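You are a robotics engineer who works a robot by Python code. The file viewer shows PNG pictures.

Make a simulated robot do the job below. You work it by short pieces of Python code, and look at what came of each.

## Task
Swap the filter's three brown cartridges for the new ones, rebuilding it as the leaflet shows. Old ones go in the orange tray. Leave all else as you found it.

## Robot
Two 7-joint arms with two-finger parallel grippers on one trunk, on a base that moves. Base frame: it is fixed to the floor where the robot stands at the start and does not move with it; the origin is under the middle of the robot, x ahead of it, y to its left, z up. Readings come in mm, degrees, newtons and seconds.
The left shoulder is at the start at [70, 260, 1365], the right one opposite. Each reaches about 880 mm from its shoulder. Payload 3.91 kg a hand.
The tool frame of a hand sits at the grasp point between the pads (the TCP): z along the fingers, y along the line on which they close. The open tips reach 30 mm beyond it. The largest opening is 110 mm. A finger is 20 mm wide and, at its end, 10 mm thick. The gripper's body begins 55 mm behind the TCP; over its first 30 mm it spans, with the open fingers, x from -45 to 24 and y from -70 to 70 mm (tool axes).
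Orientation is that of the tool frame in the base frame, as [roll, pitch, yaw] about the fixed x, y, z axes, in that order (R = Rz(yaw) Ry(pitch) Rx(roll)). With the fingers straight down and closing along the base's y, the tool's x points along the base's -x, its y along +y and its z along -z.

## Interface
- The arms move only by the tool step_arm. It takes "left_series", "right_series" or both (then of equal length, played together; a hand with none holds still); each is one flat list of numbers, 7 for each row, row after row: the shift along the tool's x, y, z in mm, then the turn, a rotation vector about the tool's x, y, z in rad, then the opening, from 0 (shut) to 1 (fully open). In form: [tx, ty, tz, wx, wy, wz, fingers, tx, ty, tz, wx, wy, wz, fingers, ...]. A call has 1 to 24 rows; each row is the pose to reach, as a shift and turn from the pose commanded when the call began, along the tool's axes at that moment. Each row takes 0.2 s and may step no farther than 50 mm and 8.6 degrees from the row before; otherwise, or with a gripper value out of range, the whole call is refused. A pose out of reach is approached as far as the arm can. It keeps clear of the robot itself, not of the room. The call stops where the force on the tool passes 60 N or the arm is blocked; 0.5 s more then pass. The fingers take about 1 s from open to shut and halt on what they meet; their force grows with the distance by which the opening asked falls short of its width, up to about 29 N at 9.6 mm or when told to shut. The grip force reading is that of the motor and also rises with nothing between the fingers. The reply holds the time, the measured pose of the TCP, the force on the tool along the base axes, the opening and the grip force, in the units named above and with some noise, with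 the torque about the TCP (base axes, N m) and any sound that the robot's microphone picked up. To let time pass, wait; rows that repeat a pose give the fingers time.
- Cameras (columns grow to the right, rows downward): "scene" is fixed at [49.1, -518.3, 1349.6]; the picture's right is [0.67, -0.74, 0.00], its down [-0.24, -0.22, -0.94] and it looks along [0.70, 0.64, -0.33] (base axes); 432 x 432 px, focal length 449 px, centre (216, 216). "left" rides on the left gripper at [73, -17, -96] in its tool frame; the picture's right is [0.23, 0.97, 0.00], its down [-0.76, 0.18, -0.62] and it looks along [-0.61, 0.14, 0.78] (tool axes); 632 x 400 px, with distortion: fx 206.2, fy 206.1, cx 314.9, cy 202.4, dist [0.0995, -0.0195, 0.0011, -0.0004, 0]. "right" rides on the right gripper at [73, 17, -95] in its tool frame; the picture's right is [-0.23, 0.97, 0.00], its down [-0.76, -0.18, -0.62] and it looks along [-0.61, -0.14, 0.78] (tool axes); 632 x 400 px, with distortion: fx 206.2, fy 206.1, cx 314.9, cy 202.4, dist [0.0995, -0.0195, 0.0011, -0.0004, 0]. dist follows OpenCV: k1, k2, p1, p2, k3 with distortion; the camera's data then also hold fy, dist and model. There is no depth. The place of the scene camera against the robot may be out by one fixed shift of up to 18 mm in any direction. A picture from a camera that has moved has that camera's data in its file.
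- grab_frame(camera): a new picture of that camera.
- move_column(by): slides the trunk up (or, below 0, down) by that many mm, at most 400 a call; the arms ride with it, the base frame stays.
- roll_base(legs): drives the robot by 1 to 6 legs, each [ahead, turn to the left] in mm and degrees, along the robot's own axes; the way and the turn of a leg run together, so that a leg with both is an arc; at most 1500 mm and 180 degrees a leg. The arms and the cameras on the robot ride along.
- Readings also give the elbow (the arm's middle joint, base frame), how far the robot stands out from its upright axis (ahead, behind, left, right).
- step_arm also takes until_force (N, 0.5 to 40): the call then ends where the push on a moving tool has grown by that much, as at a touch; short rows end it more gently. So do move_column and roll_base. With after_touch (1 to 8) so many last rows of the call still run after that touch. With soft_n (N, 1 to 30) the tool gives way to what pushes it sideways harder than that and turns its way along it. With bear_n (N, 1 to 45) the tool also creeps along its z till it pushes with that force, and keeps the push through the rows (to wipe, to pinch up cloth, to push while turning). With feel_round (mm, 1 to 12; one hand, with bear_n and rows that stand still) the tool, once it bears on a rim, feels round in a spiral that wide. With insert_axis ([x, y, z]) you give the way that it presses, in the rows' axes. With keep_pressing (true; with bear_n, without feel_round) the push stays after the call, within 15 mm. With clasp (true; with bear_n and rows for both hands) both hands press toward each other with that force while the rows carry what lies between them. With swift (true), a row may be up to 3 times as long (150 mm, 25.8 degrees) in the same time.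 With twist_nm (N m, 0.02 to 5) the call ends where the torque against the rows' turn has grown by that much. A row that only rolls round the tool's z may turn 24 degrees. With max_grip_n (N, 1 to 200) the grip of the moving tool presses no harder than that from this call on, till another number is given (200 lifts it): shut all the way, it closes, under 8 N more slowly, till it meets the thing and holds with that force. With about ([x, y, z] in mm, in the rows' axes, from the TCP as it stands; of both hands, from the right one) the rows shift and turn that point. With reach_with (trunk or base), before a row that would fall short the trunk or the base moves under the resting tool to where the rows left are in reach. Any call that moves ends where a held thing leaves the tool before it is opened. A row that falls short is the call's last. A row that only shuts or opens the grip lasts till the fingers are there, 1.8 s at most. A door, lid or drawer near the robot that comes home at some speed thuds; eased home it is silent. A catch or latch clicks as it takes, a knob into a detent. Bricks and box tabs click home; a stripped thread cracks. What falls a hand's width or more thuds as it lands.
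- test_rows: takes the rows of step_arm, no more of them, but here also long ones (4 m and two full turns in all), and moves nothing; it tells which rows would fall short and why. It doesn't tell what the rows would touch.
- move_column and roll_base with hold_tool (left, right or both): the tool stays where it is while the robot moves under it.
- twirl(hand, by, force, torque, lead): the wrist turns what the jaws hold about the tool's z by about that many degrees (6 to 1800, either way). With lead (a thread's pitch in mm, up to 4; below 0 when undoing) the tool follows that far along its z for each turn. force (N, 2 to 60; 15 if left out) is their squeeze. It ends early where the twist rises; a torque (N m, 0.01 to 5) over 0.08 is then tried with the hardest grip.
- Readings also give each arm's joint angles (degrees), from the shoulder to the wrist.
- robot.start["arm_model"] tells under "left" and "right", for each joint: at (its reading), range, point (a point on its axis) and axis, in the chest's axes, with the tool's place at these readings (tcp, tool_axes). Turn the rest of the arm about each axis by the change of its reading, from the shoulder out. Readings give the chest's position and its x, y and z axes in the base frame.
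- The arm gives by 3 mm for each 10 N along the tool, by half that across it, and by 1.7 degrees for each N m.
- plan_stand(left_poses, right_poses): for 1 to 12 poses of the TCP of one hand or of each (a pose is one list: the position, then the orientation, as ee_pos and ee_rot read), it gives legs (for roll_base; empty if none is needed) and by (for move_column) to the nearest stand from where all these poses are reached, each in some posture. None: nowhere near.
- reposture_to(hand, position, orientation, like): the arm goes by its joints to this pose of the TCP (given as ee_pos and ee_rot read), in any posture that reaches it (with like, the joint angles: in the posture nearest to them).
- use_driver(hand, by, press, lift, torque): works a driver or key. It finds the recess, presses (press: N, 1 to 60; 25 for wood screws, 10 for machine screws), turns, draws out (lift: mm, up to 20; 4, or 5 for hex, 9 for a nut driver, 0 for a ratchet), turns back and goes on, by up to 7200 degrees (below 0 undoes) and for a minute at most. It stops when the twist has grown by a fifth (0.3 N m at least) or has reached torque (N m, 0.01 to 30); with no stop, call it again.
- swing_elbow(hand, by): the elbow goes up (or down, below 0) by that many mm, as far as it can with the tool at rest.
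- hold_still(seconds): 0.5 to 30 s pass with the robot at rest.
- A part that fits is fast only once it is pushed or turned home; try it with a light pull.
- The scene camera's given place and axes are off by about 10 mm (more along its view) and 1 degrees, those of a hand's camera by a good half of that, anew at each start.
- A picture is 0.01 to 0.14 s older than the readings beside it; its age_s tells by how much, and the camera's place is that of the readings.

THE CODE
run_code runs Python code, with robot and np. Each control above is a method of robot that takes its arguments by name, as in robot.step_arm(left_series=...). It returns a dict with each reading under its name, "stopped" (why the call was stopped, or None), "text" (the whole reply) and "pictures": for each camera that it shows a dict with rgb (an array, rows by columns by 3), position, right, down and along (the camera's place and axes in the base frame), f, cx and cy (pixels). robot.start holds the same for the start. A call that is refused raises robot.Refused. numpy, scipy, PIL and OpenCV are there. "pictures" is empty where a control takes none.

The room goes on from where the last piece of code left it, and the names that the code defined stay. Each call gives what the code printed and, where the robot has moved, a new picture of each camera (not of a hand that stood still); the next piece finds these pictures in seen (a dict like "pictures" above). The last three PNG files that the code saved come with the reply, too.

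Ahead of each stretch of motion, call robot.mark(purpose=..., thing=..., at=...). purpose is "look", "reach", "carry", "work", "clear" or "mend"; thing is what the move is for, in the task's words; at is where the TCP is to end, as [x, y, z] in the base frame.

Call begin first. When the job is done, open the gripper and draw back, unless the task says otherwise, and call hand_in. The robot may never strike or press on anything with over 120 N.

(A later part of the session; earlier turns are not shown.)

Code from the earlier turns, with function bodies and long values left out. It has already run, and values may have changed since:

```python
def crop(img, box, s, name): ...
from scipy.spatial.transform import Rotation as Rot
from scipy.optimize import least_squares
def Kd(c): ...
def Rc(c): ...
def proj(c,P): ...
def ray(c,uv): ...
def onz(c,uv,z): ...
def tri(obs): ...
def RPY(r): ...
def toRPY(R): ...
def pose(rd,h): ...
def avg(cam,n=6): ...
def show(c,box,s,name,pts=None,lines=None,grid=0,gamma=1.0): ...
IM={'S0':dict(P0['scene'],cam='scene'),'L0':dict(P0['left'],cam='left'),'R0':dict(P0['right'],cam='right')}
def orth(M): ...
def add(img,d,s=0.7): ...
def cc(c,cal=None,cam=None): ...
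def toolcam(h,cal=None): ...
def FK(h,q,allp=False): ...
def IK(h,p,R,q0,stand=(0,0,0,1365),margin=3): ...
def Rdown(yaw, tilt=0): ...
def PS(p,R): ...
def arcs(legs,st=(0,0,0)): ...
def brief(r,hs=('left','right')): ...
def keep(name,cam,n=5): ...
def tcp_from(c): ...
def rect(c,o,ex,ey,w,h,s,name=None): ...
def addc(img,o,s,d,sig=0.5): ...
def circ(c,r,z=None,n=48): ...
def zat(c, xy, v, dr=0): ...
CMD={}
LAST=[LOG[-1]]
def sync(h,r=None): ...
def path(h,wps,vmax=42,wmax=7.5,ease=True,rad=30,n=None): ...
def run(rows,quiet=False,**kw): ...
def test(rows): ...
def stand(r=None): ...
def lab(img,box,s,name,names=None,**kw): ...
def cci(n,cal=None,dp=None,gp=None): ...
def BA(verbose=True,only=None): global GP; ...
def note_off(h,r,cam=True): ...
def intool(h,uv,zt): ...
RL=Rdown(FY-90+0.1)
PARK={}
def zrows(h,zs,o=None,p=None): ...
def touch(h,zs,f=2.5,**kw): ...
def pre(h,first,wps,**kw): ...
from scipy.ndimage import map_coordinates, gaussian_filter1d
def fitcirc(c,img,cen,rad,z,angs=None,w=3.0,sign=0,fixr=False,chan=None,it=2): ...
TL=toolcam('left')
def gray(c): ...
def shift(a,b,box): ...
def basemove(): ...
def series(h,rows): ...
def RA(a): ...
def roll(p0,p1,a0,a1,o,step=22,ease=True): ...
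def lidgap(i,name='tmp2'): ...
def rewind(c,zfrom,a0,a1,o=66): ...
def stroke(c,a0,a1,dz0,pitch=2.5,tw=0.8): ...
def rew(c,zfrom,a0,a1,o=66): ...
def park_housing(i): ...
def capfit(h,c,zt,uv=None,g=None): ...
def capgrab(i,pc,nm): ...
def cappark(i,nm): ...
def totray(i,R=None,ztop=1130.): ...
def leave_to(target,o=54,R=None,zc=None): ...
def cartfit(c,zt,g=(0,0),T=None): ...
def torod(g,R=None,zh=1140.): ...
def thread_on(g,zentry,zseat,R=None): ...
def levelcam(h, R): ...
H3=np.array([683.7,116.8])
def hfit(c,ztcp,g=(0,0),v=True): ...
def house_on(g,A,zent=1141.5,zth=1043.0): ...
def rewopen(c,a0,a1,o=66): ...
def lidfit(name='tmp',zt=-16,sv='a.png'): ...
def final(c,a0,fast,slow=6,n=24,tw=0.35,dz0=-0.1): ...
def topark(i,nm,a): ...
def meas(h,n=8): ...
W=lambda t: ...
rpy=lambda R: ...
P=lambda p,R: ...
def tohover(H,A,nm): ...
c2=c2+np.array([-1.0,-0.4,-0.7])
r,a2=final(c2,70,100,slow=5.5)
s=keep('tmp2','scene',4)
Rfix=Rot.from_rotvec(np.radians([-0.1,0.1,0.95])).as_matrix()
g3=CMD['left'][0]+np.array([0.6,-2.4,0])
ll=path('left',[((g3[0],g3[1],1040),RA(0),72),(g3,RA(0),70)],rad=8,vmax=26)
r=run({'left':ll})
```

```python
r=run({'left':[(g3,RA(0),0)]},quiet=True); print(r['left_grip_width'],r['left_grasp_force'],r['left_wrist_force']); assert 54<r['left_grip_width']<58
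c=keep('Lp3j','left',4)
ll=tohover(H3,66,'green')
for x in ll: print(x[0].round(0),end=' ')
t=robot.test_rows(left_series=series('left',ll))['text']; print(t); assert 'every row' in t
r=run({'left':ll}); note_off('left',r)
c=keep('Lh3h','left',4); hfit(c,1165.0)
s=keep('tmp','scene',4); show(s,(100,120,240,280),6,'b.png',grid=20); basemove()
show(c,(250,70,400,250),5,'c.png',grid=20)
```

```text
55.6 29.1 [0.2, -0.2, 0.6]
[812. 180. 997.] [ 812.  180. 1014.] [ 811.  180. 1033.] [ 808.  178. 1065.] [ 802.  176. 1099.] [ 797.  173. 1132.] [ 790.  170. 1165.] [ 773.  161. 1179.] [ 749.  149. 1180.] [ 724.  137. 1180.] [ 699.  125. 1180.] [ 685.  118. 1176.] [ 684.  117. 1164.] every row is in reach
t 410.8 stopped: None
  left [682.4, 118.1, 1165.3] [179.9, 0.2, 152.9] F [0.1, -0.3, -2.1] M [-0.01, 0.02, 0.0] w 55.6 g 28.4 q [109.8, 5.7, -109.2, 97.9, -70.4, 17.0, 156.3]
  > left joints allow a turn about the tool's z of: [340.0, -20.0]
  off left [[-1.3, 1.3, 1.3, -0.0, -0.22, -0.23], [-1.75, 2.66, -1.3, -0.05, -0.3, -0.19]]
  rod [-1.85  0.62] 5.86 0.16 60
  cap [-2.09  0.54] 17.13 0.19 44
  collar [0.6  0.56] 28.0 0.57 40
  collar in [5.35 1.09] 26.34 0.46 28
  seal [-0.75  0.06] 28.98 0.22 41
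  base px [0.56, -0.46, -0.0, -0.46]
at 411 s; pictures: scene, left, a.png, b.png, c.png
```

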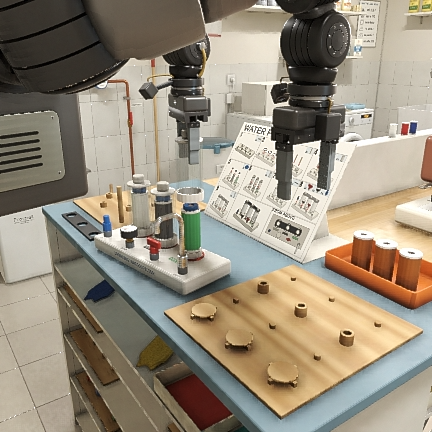

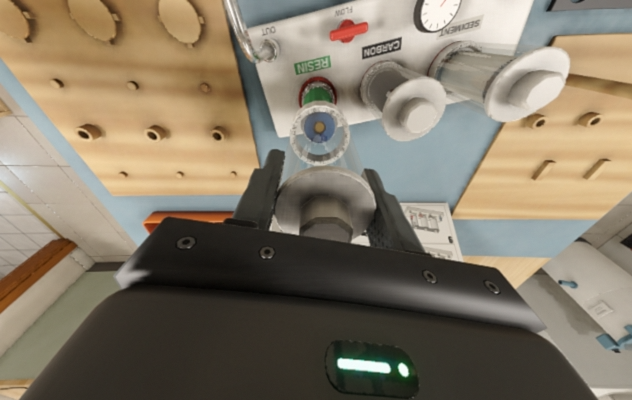

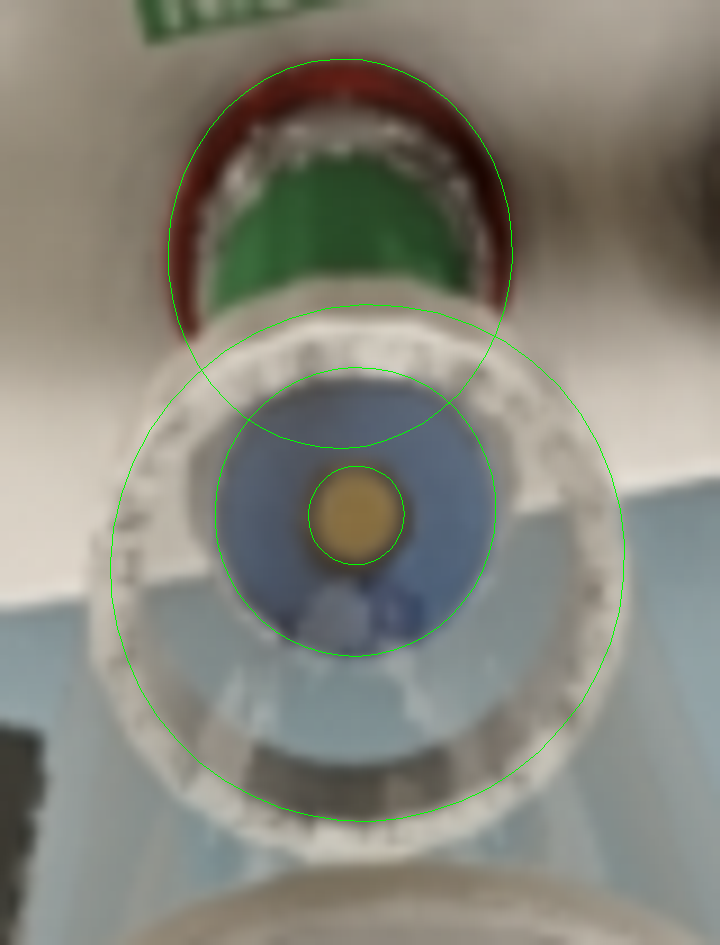

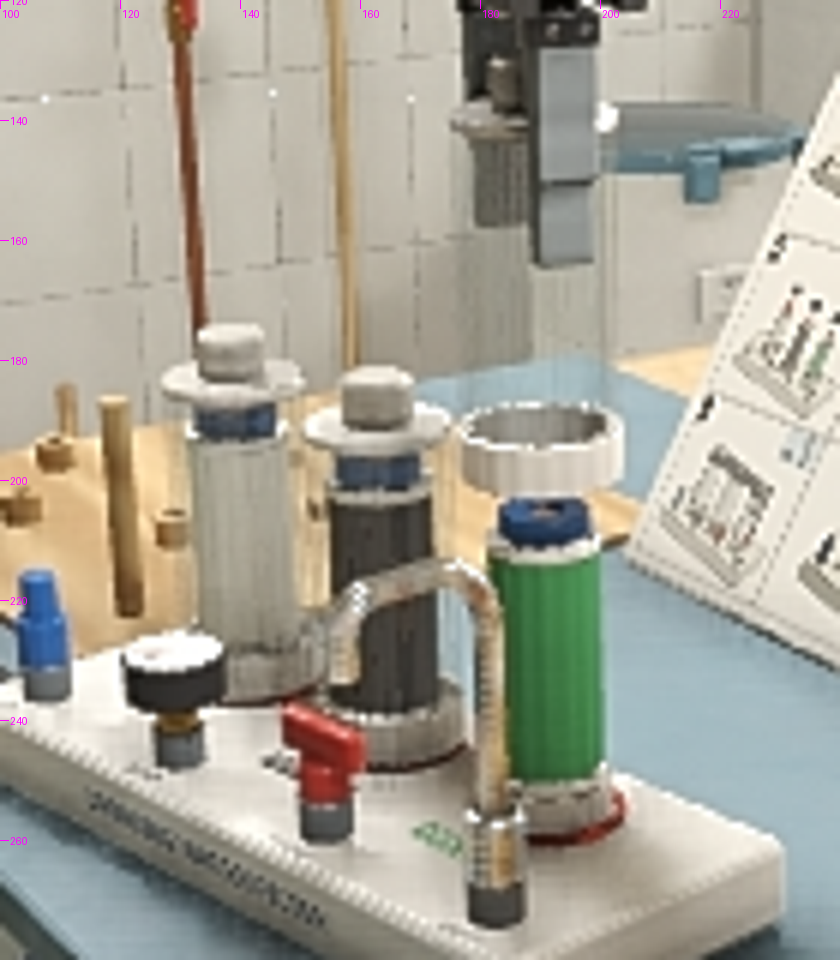

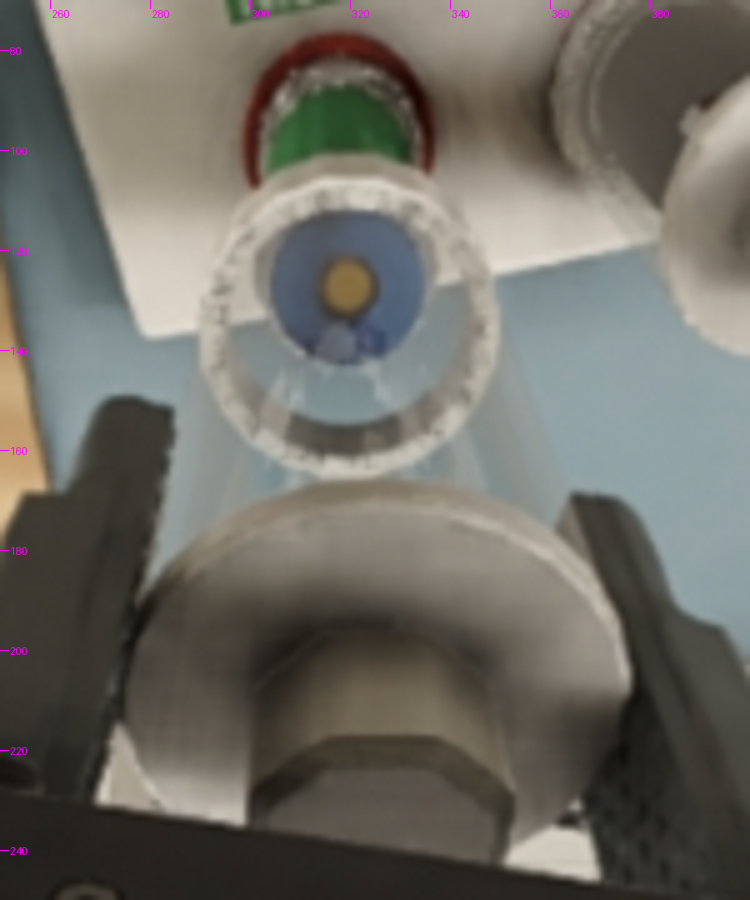

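```python
r=house_on((684.0,116.6),66,zth=1042.8)
c=keep('Lh3s','left',4); show(c,(250,70,400,250),5,'a.png',grid=20)
s=keep('tmp','scene',4); show(s,(120,140,240,280),6,'b.png',grid=20); basemove(); print(CMD['left'][0])
```

```text
t 412.6 stopped: None
  left [684.4, 116.2, 1130.3] [179.8, 0.3, 152.9] F [-0.3, -0.8, -0.9] M [-0.03, 0.0, -0.02] w 55.6 g 29.3 q [106.1, 5.3, -110.7, 97.1, -69.1, 13.4, 155.8]
  > left joints allow a turn about the tool's z of: [340.0, -20.0]
t 414.1 stopped: None
  left [683.5, 119.8, 1051.1] [179.8, 0.3, 152.9] F [0.0, -0.5, -2.1] M [-0.05, 0.01, 0.03] w 55.6 g 28.8 q [97.9, 3.9, -115.6, 93.5, -64.6, 6.1, 153.6]
  > left joints allow a turn about the tool's z of: [340.0, -20.0]
t 415.3 stopped: stopped in row 4 (left hand): the force on the tool changed by as much as was asked; the commanded pose now lies on the row's line, as far along as the tool got
  left [684.8, 117.8, 1045.0] [-179.9, 0.3, 153.0] F [-1.1, -0.9, -1.9] M [-0.11, 0.08, -0.01] w 55.6 g 28.9 q [97.1, 3.9, -115.7, 93.2, -64.2, 5.5, 153.3]
  > left joints allow a turn about the tool's z of: [340.0, -20.0]
  > stopped in row 4 (left hand): the force on the tool changed by as much as was asked; the commanded pose now lies on the row's line, as far along as the tool got
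  touch z 1044.5
  base px [0.6, -0.31, 0.18, -0.61]
[ 684.    116.6  1043.97]
at 415 s; pictures: scene, left, a.png, b.png
```

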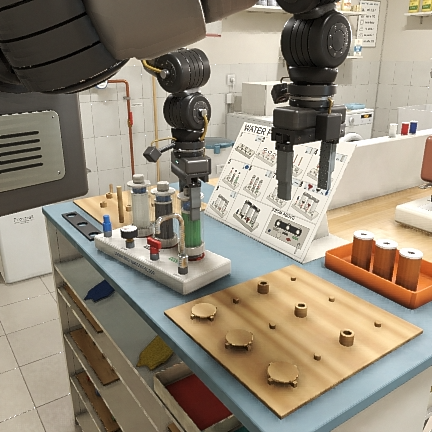

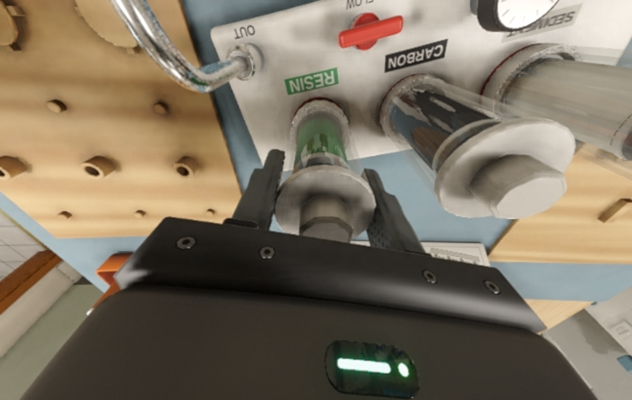

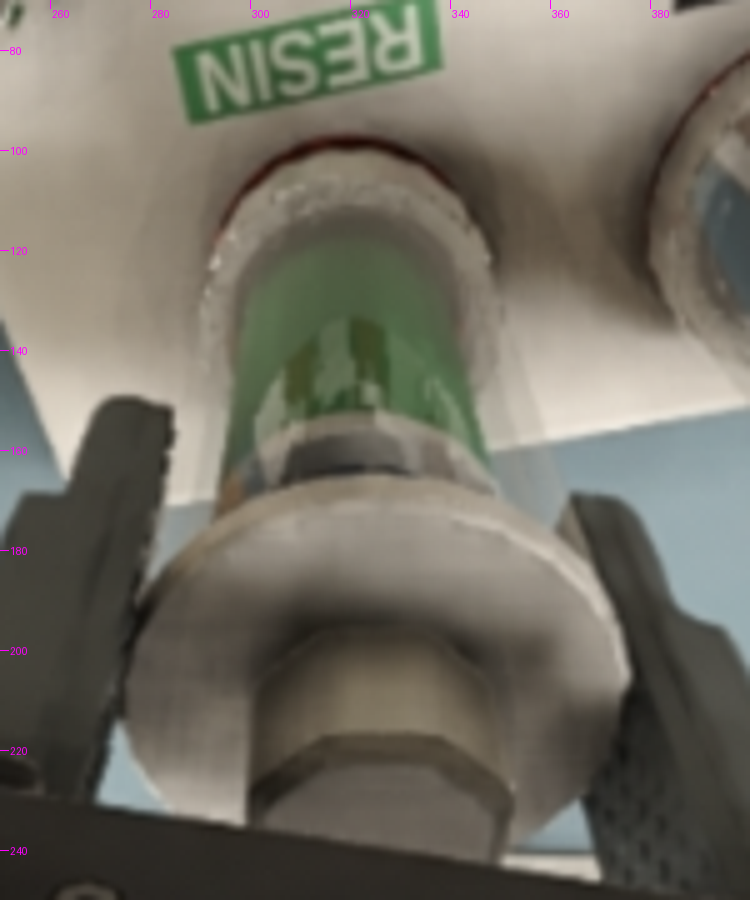

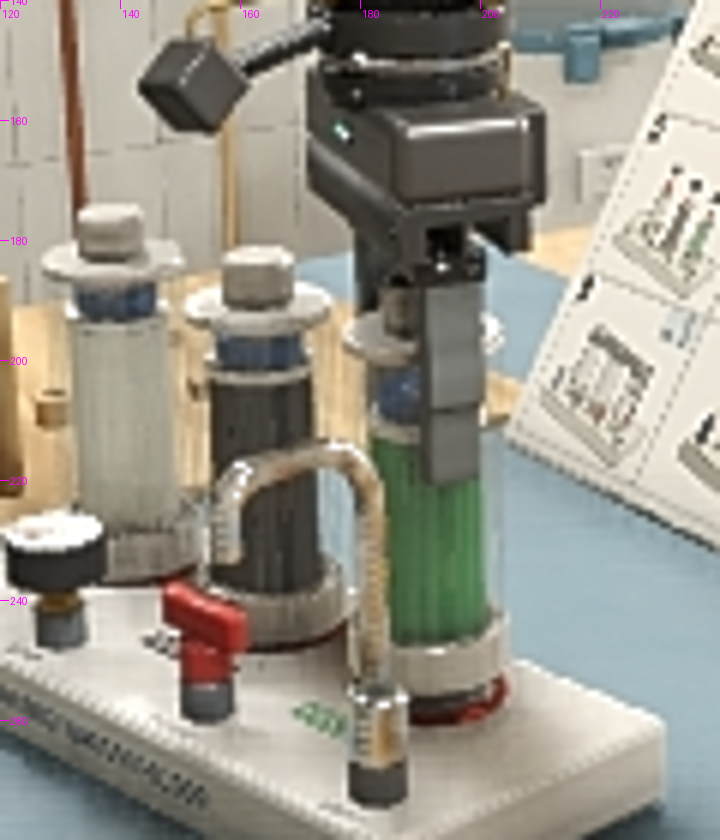

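```python
robot.mark(purpose='work',thing='housing of the green cartridge',at=[683.8,116.4,1035.5])
c0=CMD['left'][0].copy(); c3=c0+np.array([-0.3,-0.3,0])
rows=roll(c0+[0,0,-1.0],c3+[0,0,-1.2-310/360*2.5],66,-244,0,step=23)
r=run({'left':rows},quiet=True,twist_nm=0.3); print(r['stopped'],r['left_ee_pos'],r['left_wrist_force'],r['left_moment'],r['left_joint angles']); assert not r['stopped']
lidfit(sv='b.png'); basemove()
s=keep('tmp','scene',4); show(s,(120,140,240,280),6,'a.png',grid=20); print(CMD['left'][0])
```

```text
None [682.7, 116.5, 1042.1] [2.1, -4.8, -4.4] [0.04, 0.0, 0.03] [105.9, -2.2, -132.4, 95.5, -45.9, 11.8, -149.1]
  lid [ 0.53 -1.04] 28.44 0.4
  base px [0.56, -0.39, 0.21, -0.55]
[ 683.7   116.3  1040.62]
at 419 s; pictures: scene, left, b.png, a.png
```

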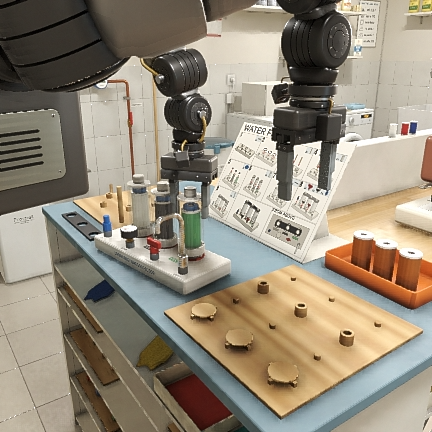

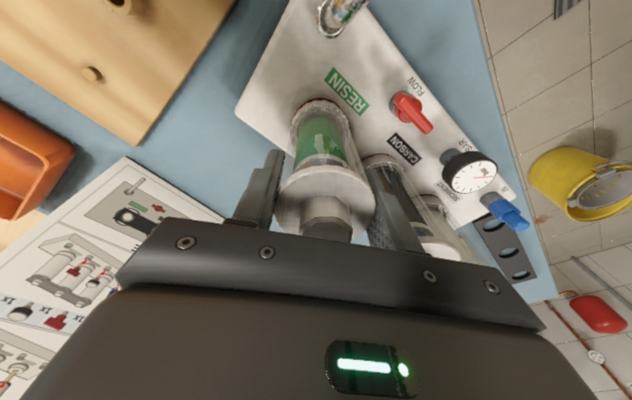

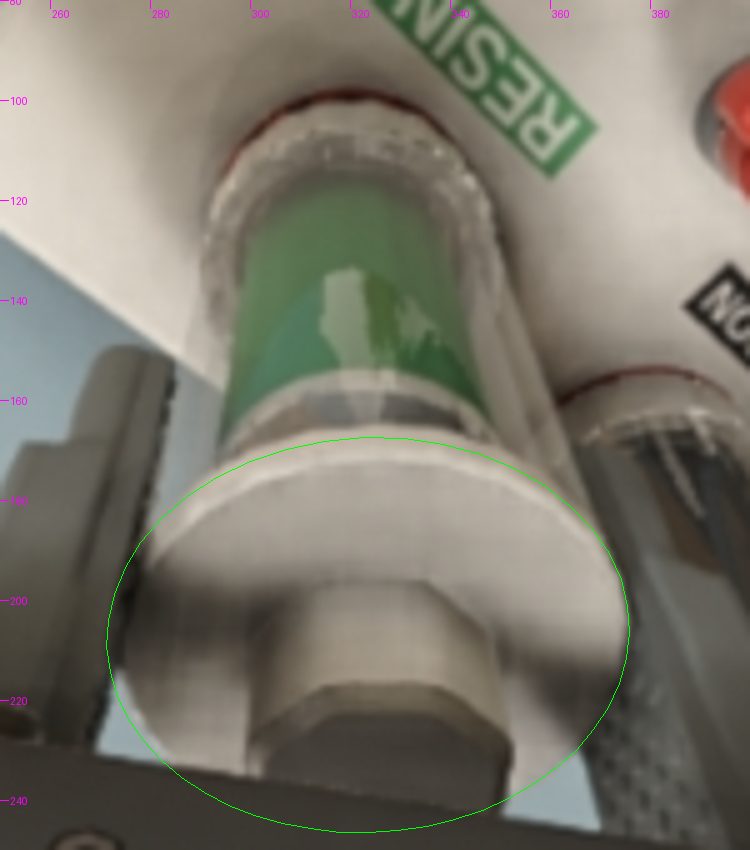

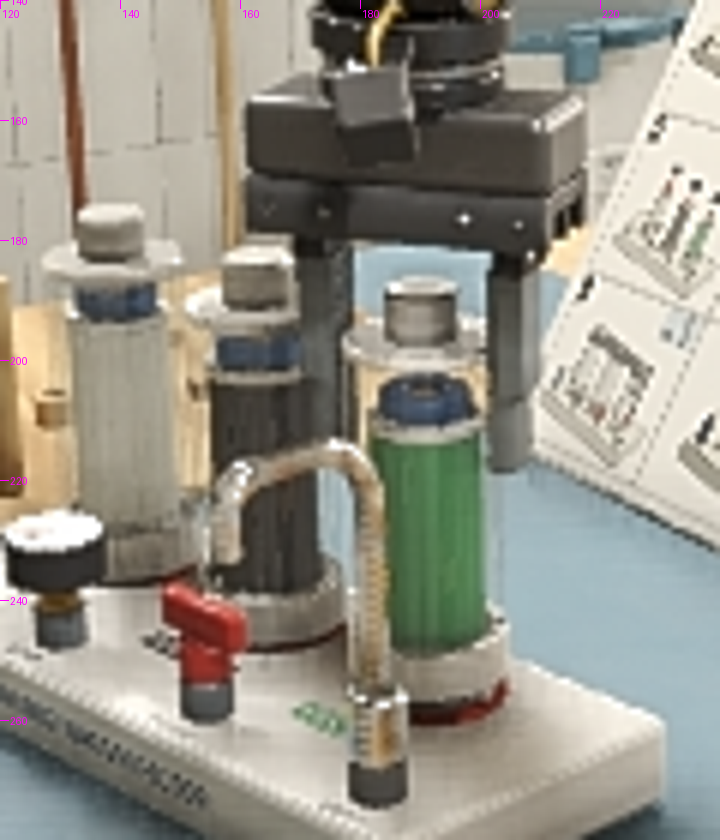

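```python
c3=np.array([683.9,115.7,1040.0])
r=rew(c3,CMD['left'][0][2],-244,66); lidfit(sv='b.png')
r=stroke(c3,66,-244,-0.1,tw=0.25); assert not r['stopped']
c3[2]-=2.25
r=rew(c3,CMD['left'][0][2],-244,66); lidfit(sv='b.png')
r=stroke(c3,66,-244,-0.1,tw=0.2); assert not r['stopped']
c3[2]-=2.25
r=rewopen(c3,-244,66); lidfit(); basemove()
s=keep('tmp2','scene',4); show(s,(120,140,240,280),6,'b.png',grid=20)
```

```text
rewind None 56.6 28.8 F [-0.1, 0.7, 0.9] j7 151.6
  lid [ 1.48 -0.9 ] 27.88 0.32
stroke 66 -244 None [683.8, 116.9, 1040.2] -157.1 F [2.1, -2.1, 0.0] M [0.24, 0.09, 0.03] j7 -150.4
rewind None 56.6 29.2 F [1.1, 2.0, 0.5] j7 150.6
  lid [ 2.3  -0.89] 27.37 0.35
stroke 66 -244 None [683.9, 116.6, 1036.7] -156.9 F [-0.1, -1.4, -0.5] M [0.08, -0.26, 0.03] j7 -149.3
rewound None [683.8, 117.8, 1037.6] [179.7, 0.1, 153.1] [0.7, -0.8, -1.1] [-0.03, -0.01, 0.0]
  lid [ 2.23 -0.74] 27.43 0.17
  base px [0.6, -0.37, 0.25, -0.52]
at 441 s; pictures: scene, left, a.png, b.png
```

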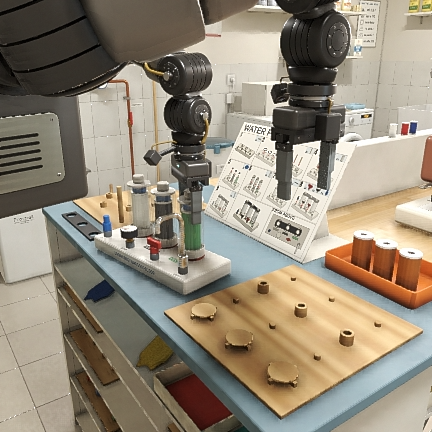

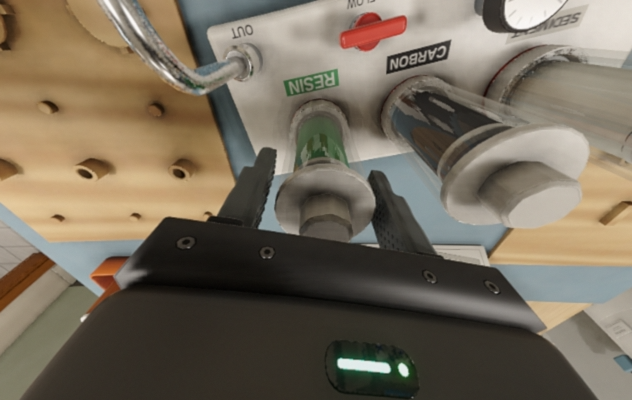

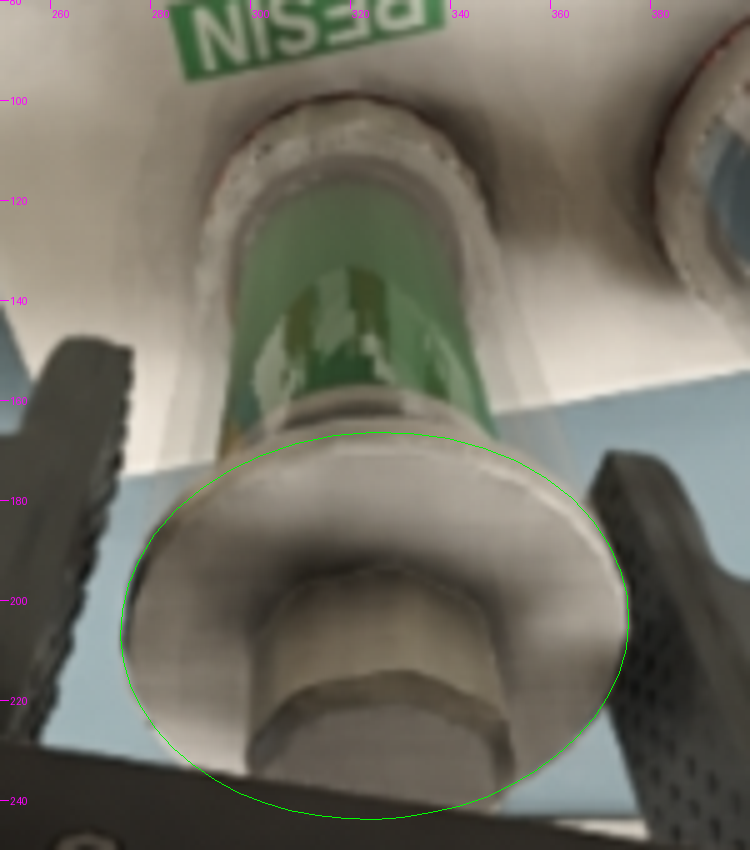

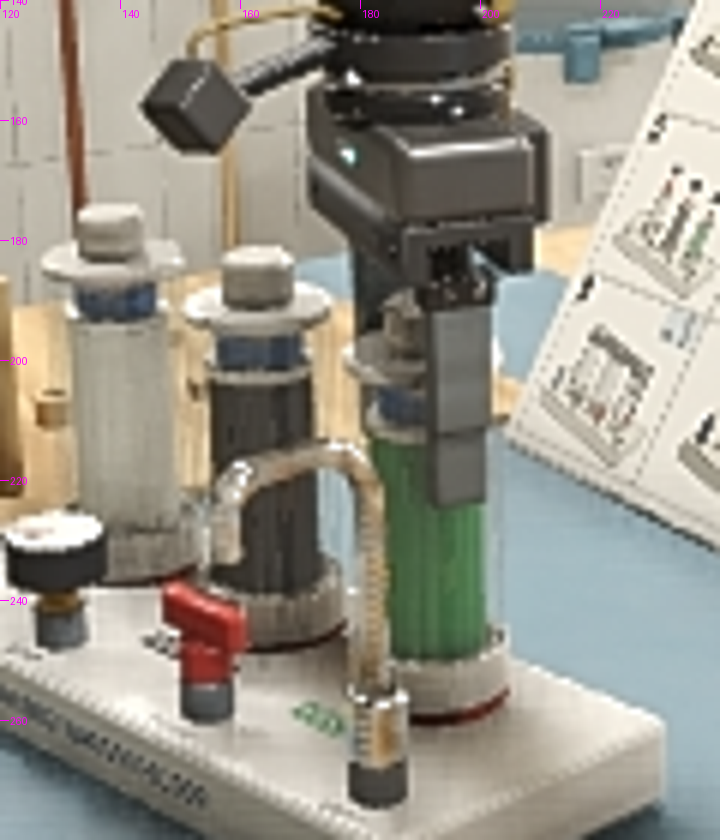

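```python
c3=c3+np.array([-0.5,-0.3,-0.7])
r=run({'left':[(c3,RA(66),0)]},quiet=True); print(r['left_grip_width'],r['left_grasp_force'],r['left_wrist_force'],r['left_moment'])
r,a3=final(c3,66,100,slow=5.5,tw=0.38)
basemove(); lidgap(3); lidfit()
c=IM['Lbr2']; show(c,(0,0,632,400),1.6,'b.png',grid=40); show(IM['Lbr0'],(0,0,632,400),1.6,'c.png',grid=40)
```

```text
55.6 28.9 [1.3, 0.2, 0.6] [0.54, -0.06, 0.01]
final stopped in row 21 (left hand): the torque grew by the amount asked; the commanded pose is now the measured one [684.7, 117.4, 1035.6] [-179.9, -0.1, -26.9] F [0.9, -1.1, 0.7] M [0.56, -0.17, -0.24] w 55.5
  A -114.0 turned 180.0
  base px [0.58, -0.39, 0.26, -0.55]
  R [ 66  64  65  65  58  59 100  98  64  83  81  77  67  67  65  64  82  87  90  68  68]
  lid [ 2.2  -1.28] 27.99 0.45
at 446 s; pictures: scene, left, a.png, b.png, c.png
```

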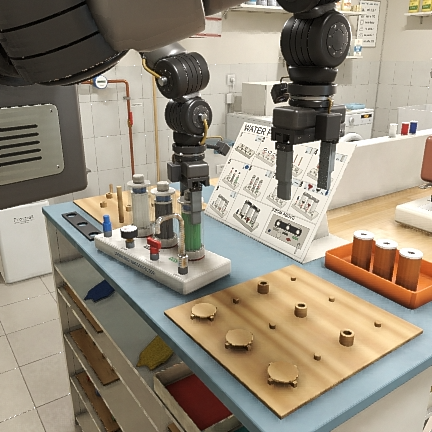

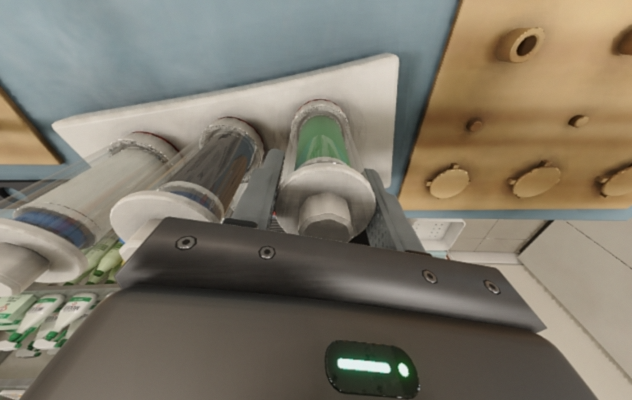

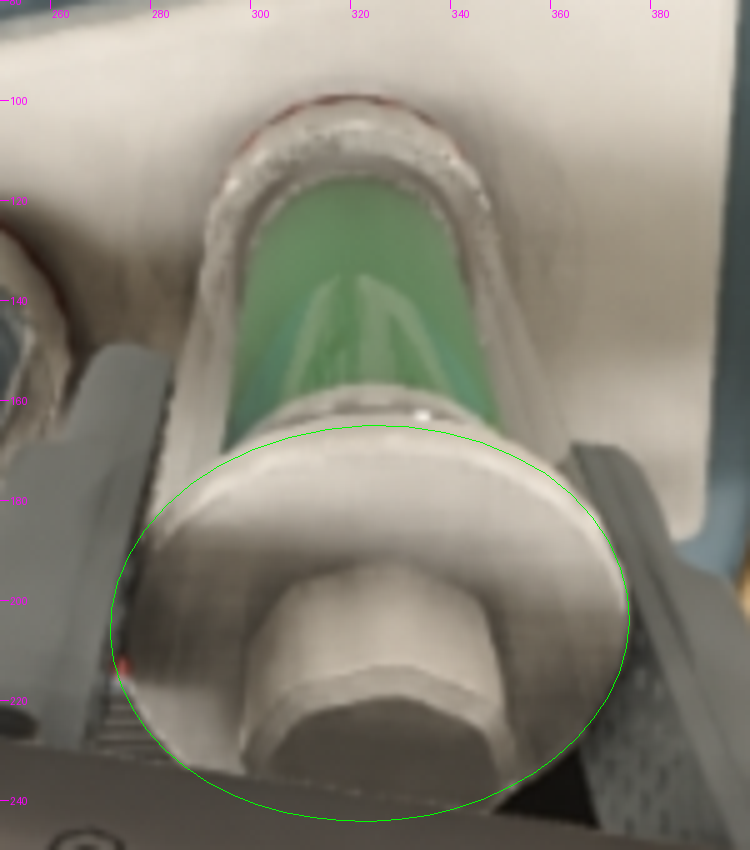

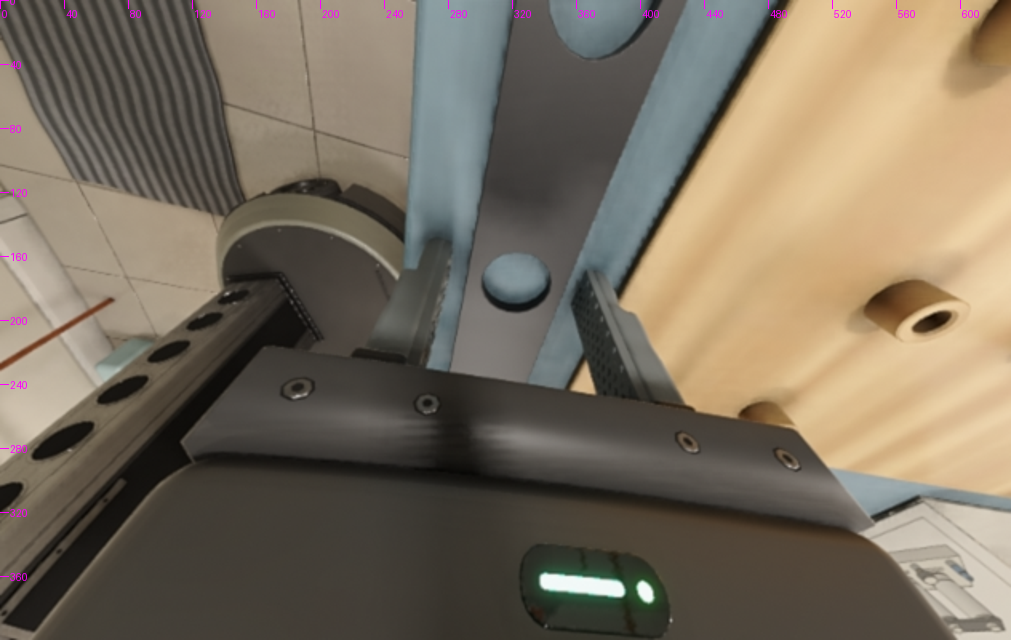

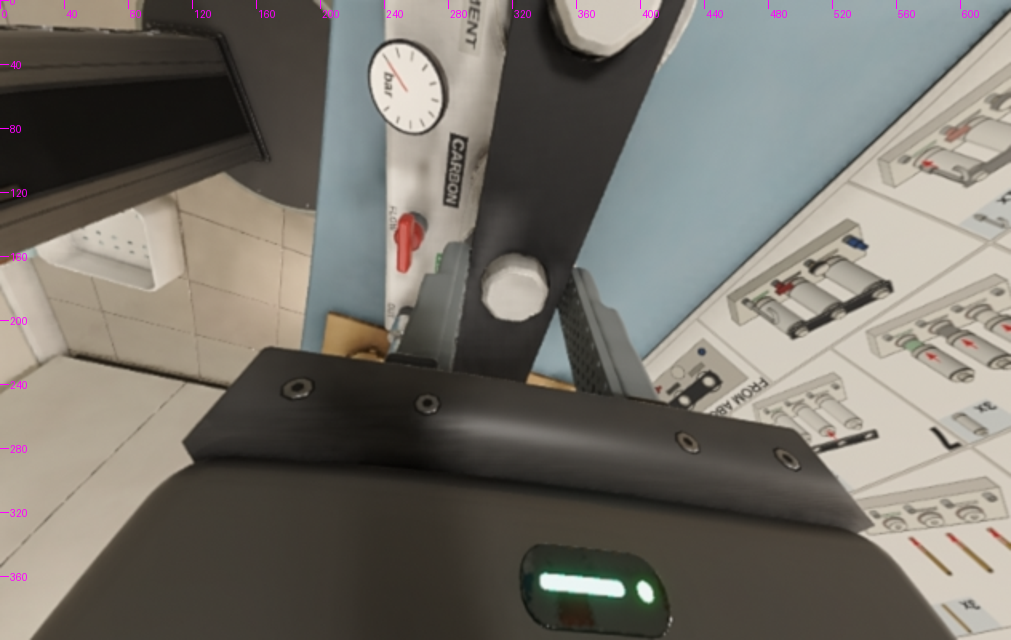

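```python
pb,RB=PARK['bridge']; ab=np.degrees(Rot.from_matrix(RB@RL.T).as_rotvec()); print(ab)
robot.mark(purpose='reach',thing='bridge',at=[float(x) for x in pb])
p=CMD['left'][0].copy(); R0=CMD['left'][1]
ll=pre('left',[(p,R0,70/110)],[((p[0],p[1],1116),RA(a3+12),70),((684,400,1116),RA(-36),62),((pb[0],pb[1],1080),RB,60),((pb[0],pb[1],958),RB,60)],rad=22,vmax=42,wmax=8)
for x in ll: print(x[0].round(0),end=' ')
t=robot.test_rows(left_series=series('left',ll))['text']; print(t); assert 'every row' in t
r=run({'left':ll}); note_off('left',r)
c=keep('Lbr3','left',4); show(c,(220,0,440,240),4,'c.png',grid=20)
s=keep('S8','scene',6); show(s,(100,140,240,290),6,'b.png',grid=20); basemove()
for i in (1,2,3):
    lidgap(i); u0,v0={1:(136,178),2:(161,186),3:(188,195)}[i]; print('  0',np.asarray(IM['Sh1']['rgb'])[v0:v0+21,u0:u0+5].mean(1)[:,0].round().astype(int))
```

```text
[  0.     0.   -10.53]
[ 685.  117. 1036.] [ 685.  117. 1058.] [ 685.  118. 1100.] [ 685.  141. 1116.] [ 685.  175. 1116.] [ 684.  208. 1116.] [ 684.  242. 1116.] [ 684.  276. 1116.] [ 684.  310. 1116.] [ 684.  344. 1116.] [ 684.  377. 1116.] [ 683.  413. 1113.] [ 682.  454. 1103.] [ 680.  494. 1093.] [ 678.  533. 1081.] [ 678.  545. 1045.] [ 678.  545. 1004.] [678. 545. 973.] [678. 545. 958.] every row is in reach
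t 450.9 stopped: None
  left [673.7, 543.0, 956.9] [-180.0, 0.5, 77.3] F [0.2, -0.8, -0.2] M [0.03, -0.03, -0.02] w 60.3 g 0.0 q [87.6, 55.6, -121.9, 88.9, -55.8, -0.3, 22.3]
  > left joints allow a turn about the tool's z of: [200.0, -150.0]
  off left [[-4.3, -2.0, -1.1, -0.49, 0.11, 0.7], [-4.82, -1.7, -2.53, -0.51, 0.02, 0.68]]
  base px [0.56, -0.19, 0.25, -0.56]
  R [219 204 213 222 193 161 255 254 233 194  97  78  77  67  60 138 204 196 199 202 202]
  0 [152 137 144 150 144 118 168 185 240 218  96  88  68  67  60  98 193 185 115 122 129]
  R [219 211 212 206 188 171 255 255 235 222  85  72  73  69  62 126 219 213 108  69  76]
  0 [172 172 165 161 144 118 161 178 161 178 105  75  71  70  61  71 134 163 129 105 113]
  R [205 205 200 199 173 144 232 222 237 206 125  69  81  76  64  63 138 195 177  92  84]
  0 [136 140 138 147 117  94 127 140 181 178 141  87  73  70  70  67  63 175 167 114 107]
at 451 s; pictures: scene, left, c.png, b.png
```

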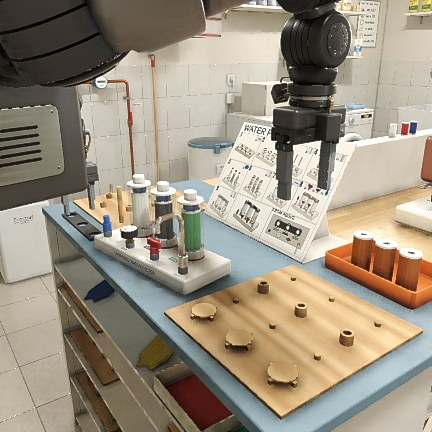

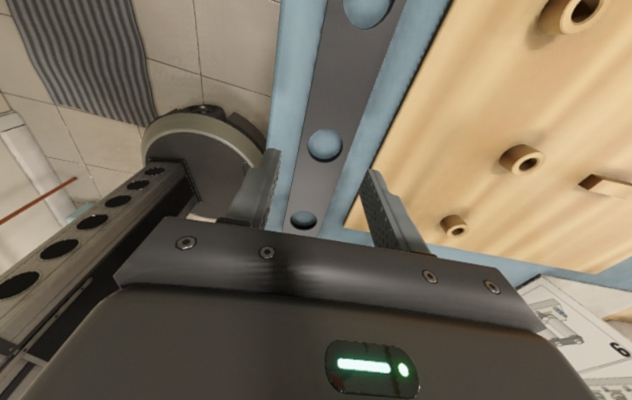

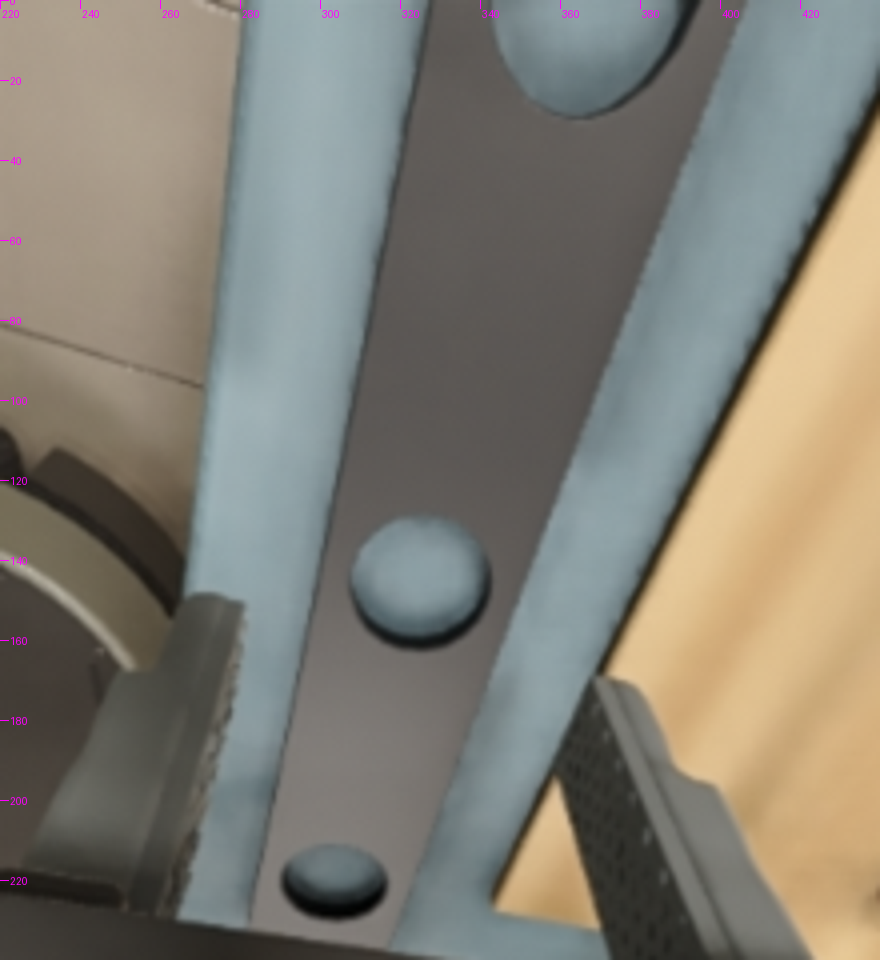

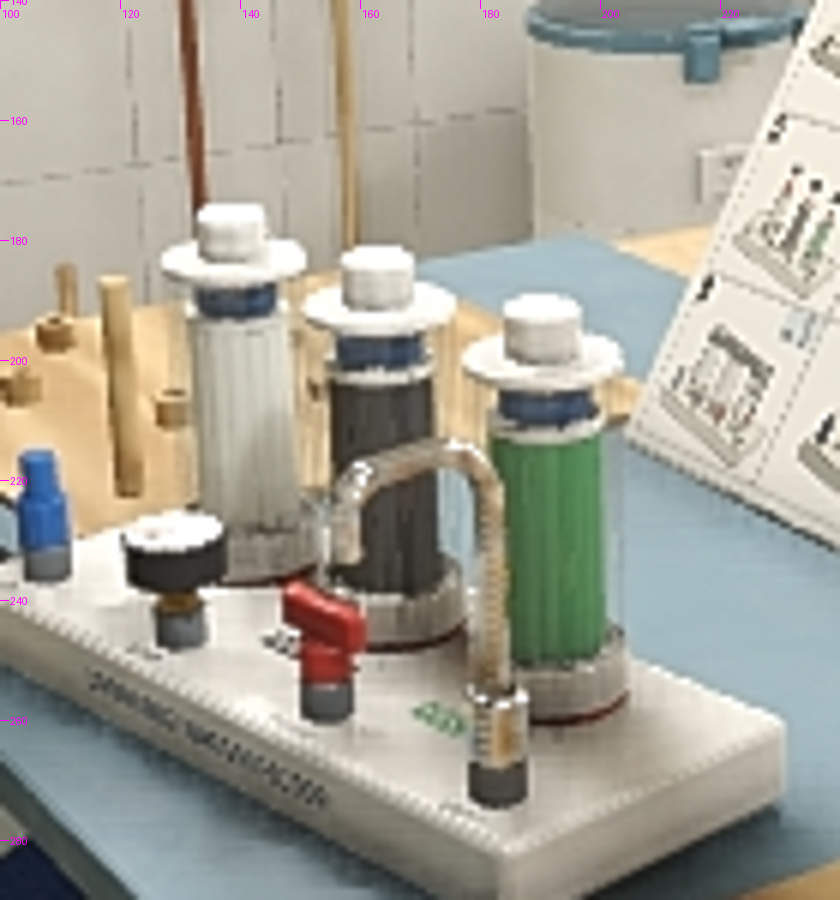

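```python
def brfit(c,zt,g=(0,0),which=(0,1,-1),w=3):
    out={}
    for k in which:
        angs=np.arange(0,360,6) if k<=0 else np.arange(115,246,5)
        try:
            f=fitcirc(TL,c['rgb'],(g[0]+92.5*k,g[1]),14.5,zt,w=w,angs=angs,fixr=(k>0)); out[k]=f[0]; print('   hole',k,f[0].round(2),round(f[1],2),round(f[2],2),f[3])
        except Exception as e: print(k,e)
    return out
def bredges(c,zt,xs=np.arange(15,72,3),y0=0):
    a=np.asarray(c['rgb'],float); res=[]
    for sgn in (-1,1):
        pts=[]
        for x in xs:
            ys=y0+sgn*(21.5+np.arange(-4,4.01,.1)); P=np.c_[np.full(len(ys),x),ys,np.full(len(ys),zt)]; uv=proj(TL,P)-0.5
            pr=np.array([map_coordinates(a[...,k],[uv[:,1],uv[:,0]],order=1,mode='nearest') for k in range(3)]).sum(0)
            d=gaussian_filter1d(pr,3,order=1,mode='nearest'); pts.append((x,ys[np.argmax(d)]))
        pts=np.array(pts); s=least_squares(lambda v:v[0]+v[1]*pts[:,0]-pts[:,1],[y0+sgn*21.5,0],loss='soft_l1',f_scale=.1); res.append(s.x)
    res=np.array(res); print('   edges',res[:,0].round(2),'mid',res[:,0].mean().round(2),'w',np.diff(res[:,0]).round(2),'ang',np.degrees(res[:,1]).round(2)); return res
c=IM['Lbr3']
for zt in (68.7,70.5):
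    print(zt); o=brfit(c,zt,g=intool('left',(325,145),zt)[:2]); bredges(c,zt,y0=o[0][1],xs=np.arange(-60,72,4))
for nm in ('Lbr1','Lbr2'):
    print(nm); o=brfit(IM[nm],22.8,which=(0,1)); bredges(IM[nm],22.8)
```

```text
68.7
   hole 0 [2.89 3.02] 15.03 0.19 60
   hole 1 [94.74  3.36] 14.5 0.08 27
   hole -1 [-87.87   1.99] 15.14 0.15 60
   edges [-19.56  24.97] mid 2.71 w [44.53] ang [0.75 0.24]
70.5
   hole 0 [2.09 3.3 ] 15.17 0.18 60
   hole 1 [94.78  3.67] 14.5 0.07 27
   hole -1 [-89.58   2.27] 15.3 0.19 60
   edges [-19.48  25.42] mid 2.97 w [44.91] ang [0.71 0.24]
Lbr1
   hole 0 [-1.03  0.01] 15.09 0.14 60
   hole 1 [90.79 -0.78] 14.5 0.14 27
   edges [-22.57  21.82] mid -0.38 w [44.39] ang [ 0.29 -0.29]
Lbr2
   hole 0 [-0.6   0.27] 15.14 0.12 60
   hole 1 [91.33 -0.5 ] 14.5 0.1 27
   edges [-22.17  22.11] mid -0.03 w [44.28] ang [-0.03 -0.26]
at 451 s; pictures: none, as the robot has not moved
```

```python
pm,Rm,_=meas('left',1); pr_,Rr_=pose(LAST[0],'left'); pm=(pm+pr_)/2; Rm=Rot.from_matrix([Rm,Rr_]).mean().as_matrix()
hw=pm+Rm@np.array([2.45+0.4,3.15,69.8]); print(pm,hw)
CMD['left']=(pm,Rm)
gb=np.array([hw[0],hw[1],hw[2]+23.6]); print(gb)
ll=path('left',[(gb+[0,0,22],RB,58),(gb+[0,0,4],RB,57)],rad=6,vmax=22)
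r=run({'left':ll},quiet=True)
r=run({'left':[(gb+[0,0,1.8],RB,57/110),(gb,RB,57/110)]},until_force=3)
c=keep('Lbr4','left',4); o=brfit(c,23.6,which=(0,1)); bredges(c,23.6); show(c,(220,0,460,240),4,'c.png',grid=20)
```

```text
[673.44 543.15 956.19] [677.06 544.63 886.37]
[677.06 544.63 909.97]
t 452.7 stopped: None
  left [675.8, 545.3, 910.6] [-179.8, -0.2, 76.8] F [0.7, 0.0, -0.1] M [-0.02, -0.01, 0.0] w 57.2 g 0.1 q [81.1, 52.5, -122.0, 82.6, -50.8, -0.9, 19.8]
  > left joints allow a turn about the tool's z of: [200.0, -160.0]
   hole 0 [-1.21  1.4 ] 15.33 0.16 60
   hole 1 [91.45  0.56] 14.5 0.12 27
   edges [-21.45  23.3 ] mid 0.92 w [44.75] ang [ 0.16 -0.17]
at 453 s; pictures: scene, left, c.png
```

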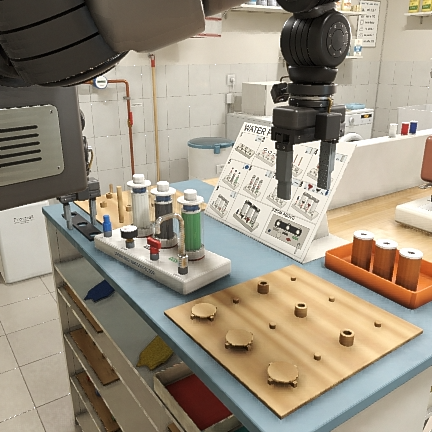

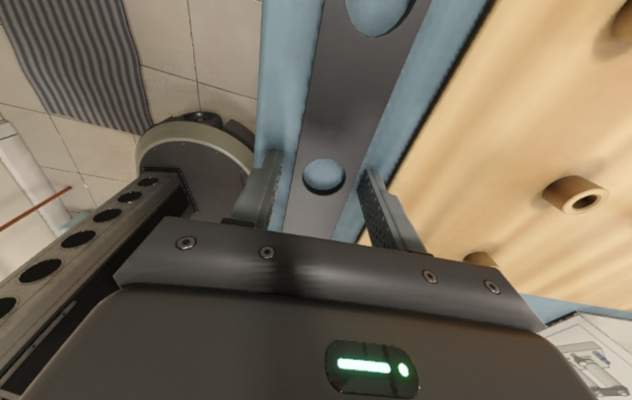

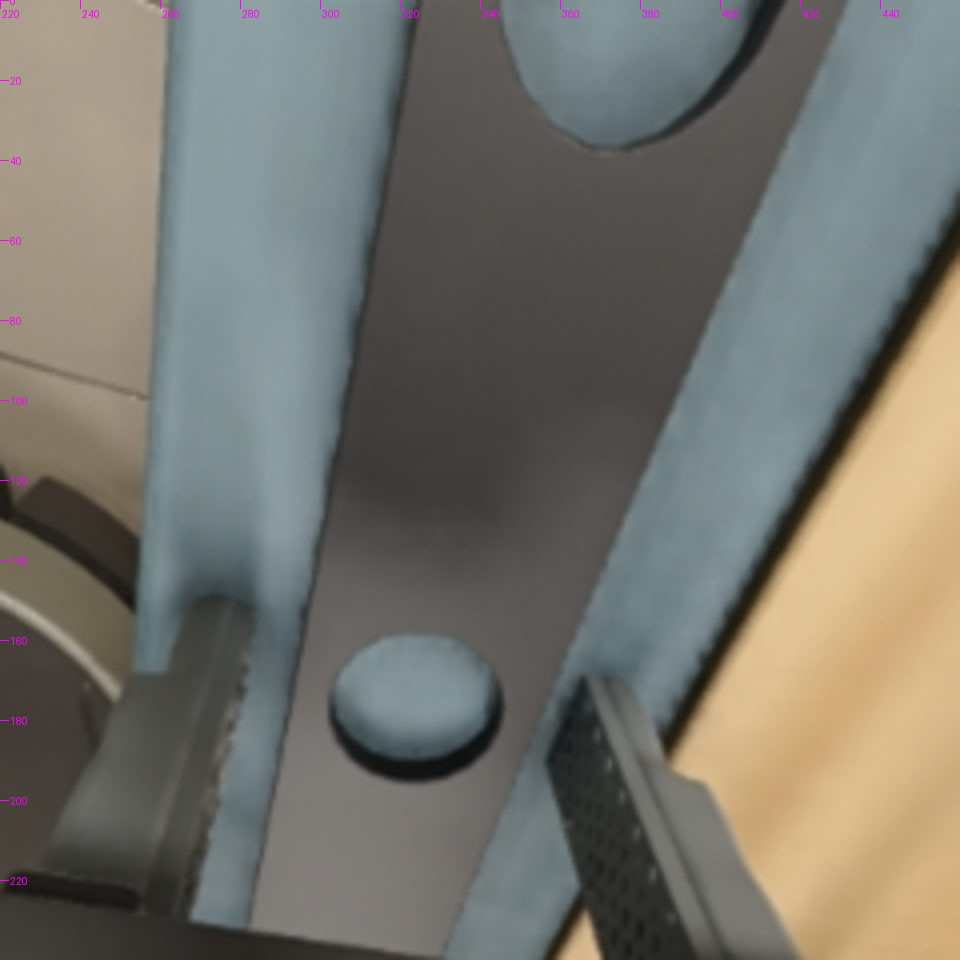

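```python
gb2=gb+RB@np.array([0,1.0,-0.3])
r=run({'left':[(gb2,RB,50/110),(gb2,RB,0)]},quiet=True); print(r['left_grip_width'],r['left_grasp_force'],r['left_wrist_force']); assert 40<r['left_grip_width']<46
c=keep('Lbr5','left',4); o=brfit(c,23.0,which=(0,1)); bredges(c,23.0)
robot.mark(purpose='carry',thing='bridge',at=[689.7,209.4,1081.])
RF=RA(-0.5)
ll=pre('left',[(gb2+[0,0,4],RB,0),(gb2+[0,0,18],RB,0)],[((gb2[0],gb2[1]-10,1126),RB),((689.7,209.4,1126),RF),((689.7,209.4,1110),RF)],rad=40,vmax=38)
for x in ll: print(x[0].round(0),end=' ')
t=robot.test_rows(left_series=series('left',ll))['text']; print(t); assert 'every row' in t
r=run({'left':ll}); note_off('left',r)
c=keep('Lbr6','left',5); show(c,(220,0,460,240),4,'c.png',grid=20); o=brfit(c,23.0,which=(0,1)); bredges(c,23.0)
s=keep('tmp','scene',4); show(s,(100,120,240,280),6,'b.png',grid=20)
```

```text
43.0 29.5 [-0.3, -0.1, 2.3]
   hole 0 [-0.47  0.03] 15.13 0.1 60
   hole 1 [91.41 -1.36] 14.5 0.15 27
   edges [-22.4   21.86] mid -0.27 w [44.26] ang [-0.32 -0.74]
[678. 544. 914.] [678. 544. 928.] [678. 543. 948.] [678. 542. 983.] [ 678.  540. 1019.] [ 678.  538. 1054.] [ 678.  536. 1089.] [ 679.  520. 1120.] [ 680.  486. 1126.] [ 681.  450. 1126.] [ 682.  415. 1126.] [ 684.  380. 1126.] [ 685.  344. 1126.] [ 686.  309. 1126.] [ 687.  273. 1126.] [ 689.  238. 1126.] [ 690.  212. 1121.] [ 690.  209. 1110.] every row is in reach
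t 457.8 stopped: None
  left [689.1, 212.4, 1111.3] [179.9, -0.3, 86.2] F [1.1, 0.0, -1.1] M [0.01, 0.01, 0.0] w 43.0 g 28.5 q [104.0, 18.0, -113.7, 104.0, -68.5, 8.3, 82.6]
  > left joints allow a turn about the tool's z of: [260.0, -90.0]
  off left [[-0.6, 3.0, 1.3, 0.29, -0.12, -0.43], [-0.85, 1.97, 0.28, 0.25, -0.01, -0.34]]
   hole 0 [-0.38 -0.2 ] 15.26 0.12 60
   hole 1 [91.61 -1.27] 14.5 0.31 27
   edges [-22.03  21.69] mid -0.17 w [43.72] ang [-0.32 -0.58]
at 458 s; pictures: scene, left, c.png, b.png
```

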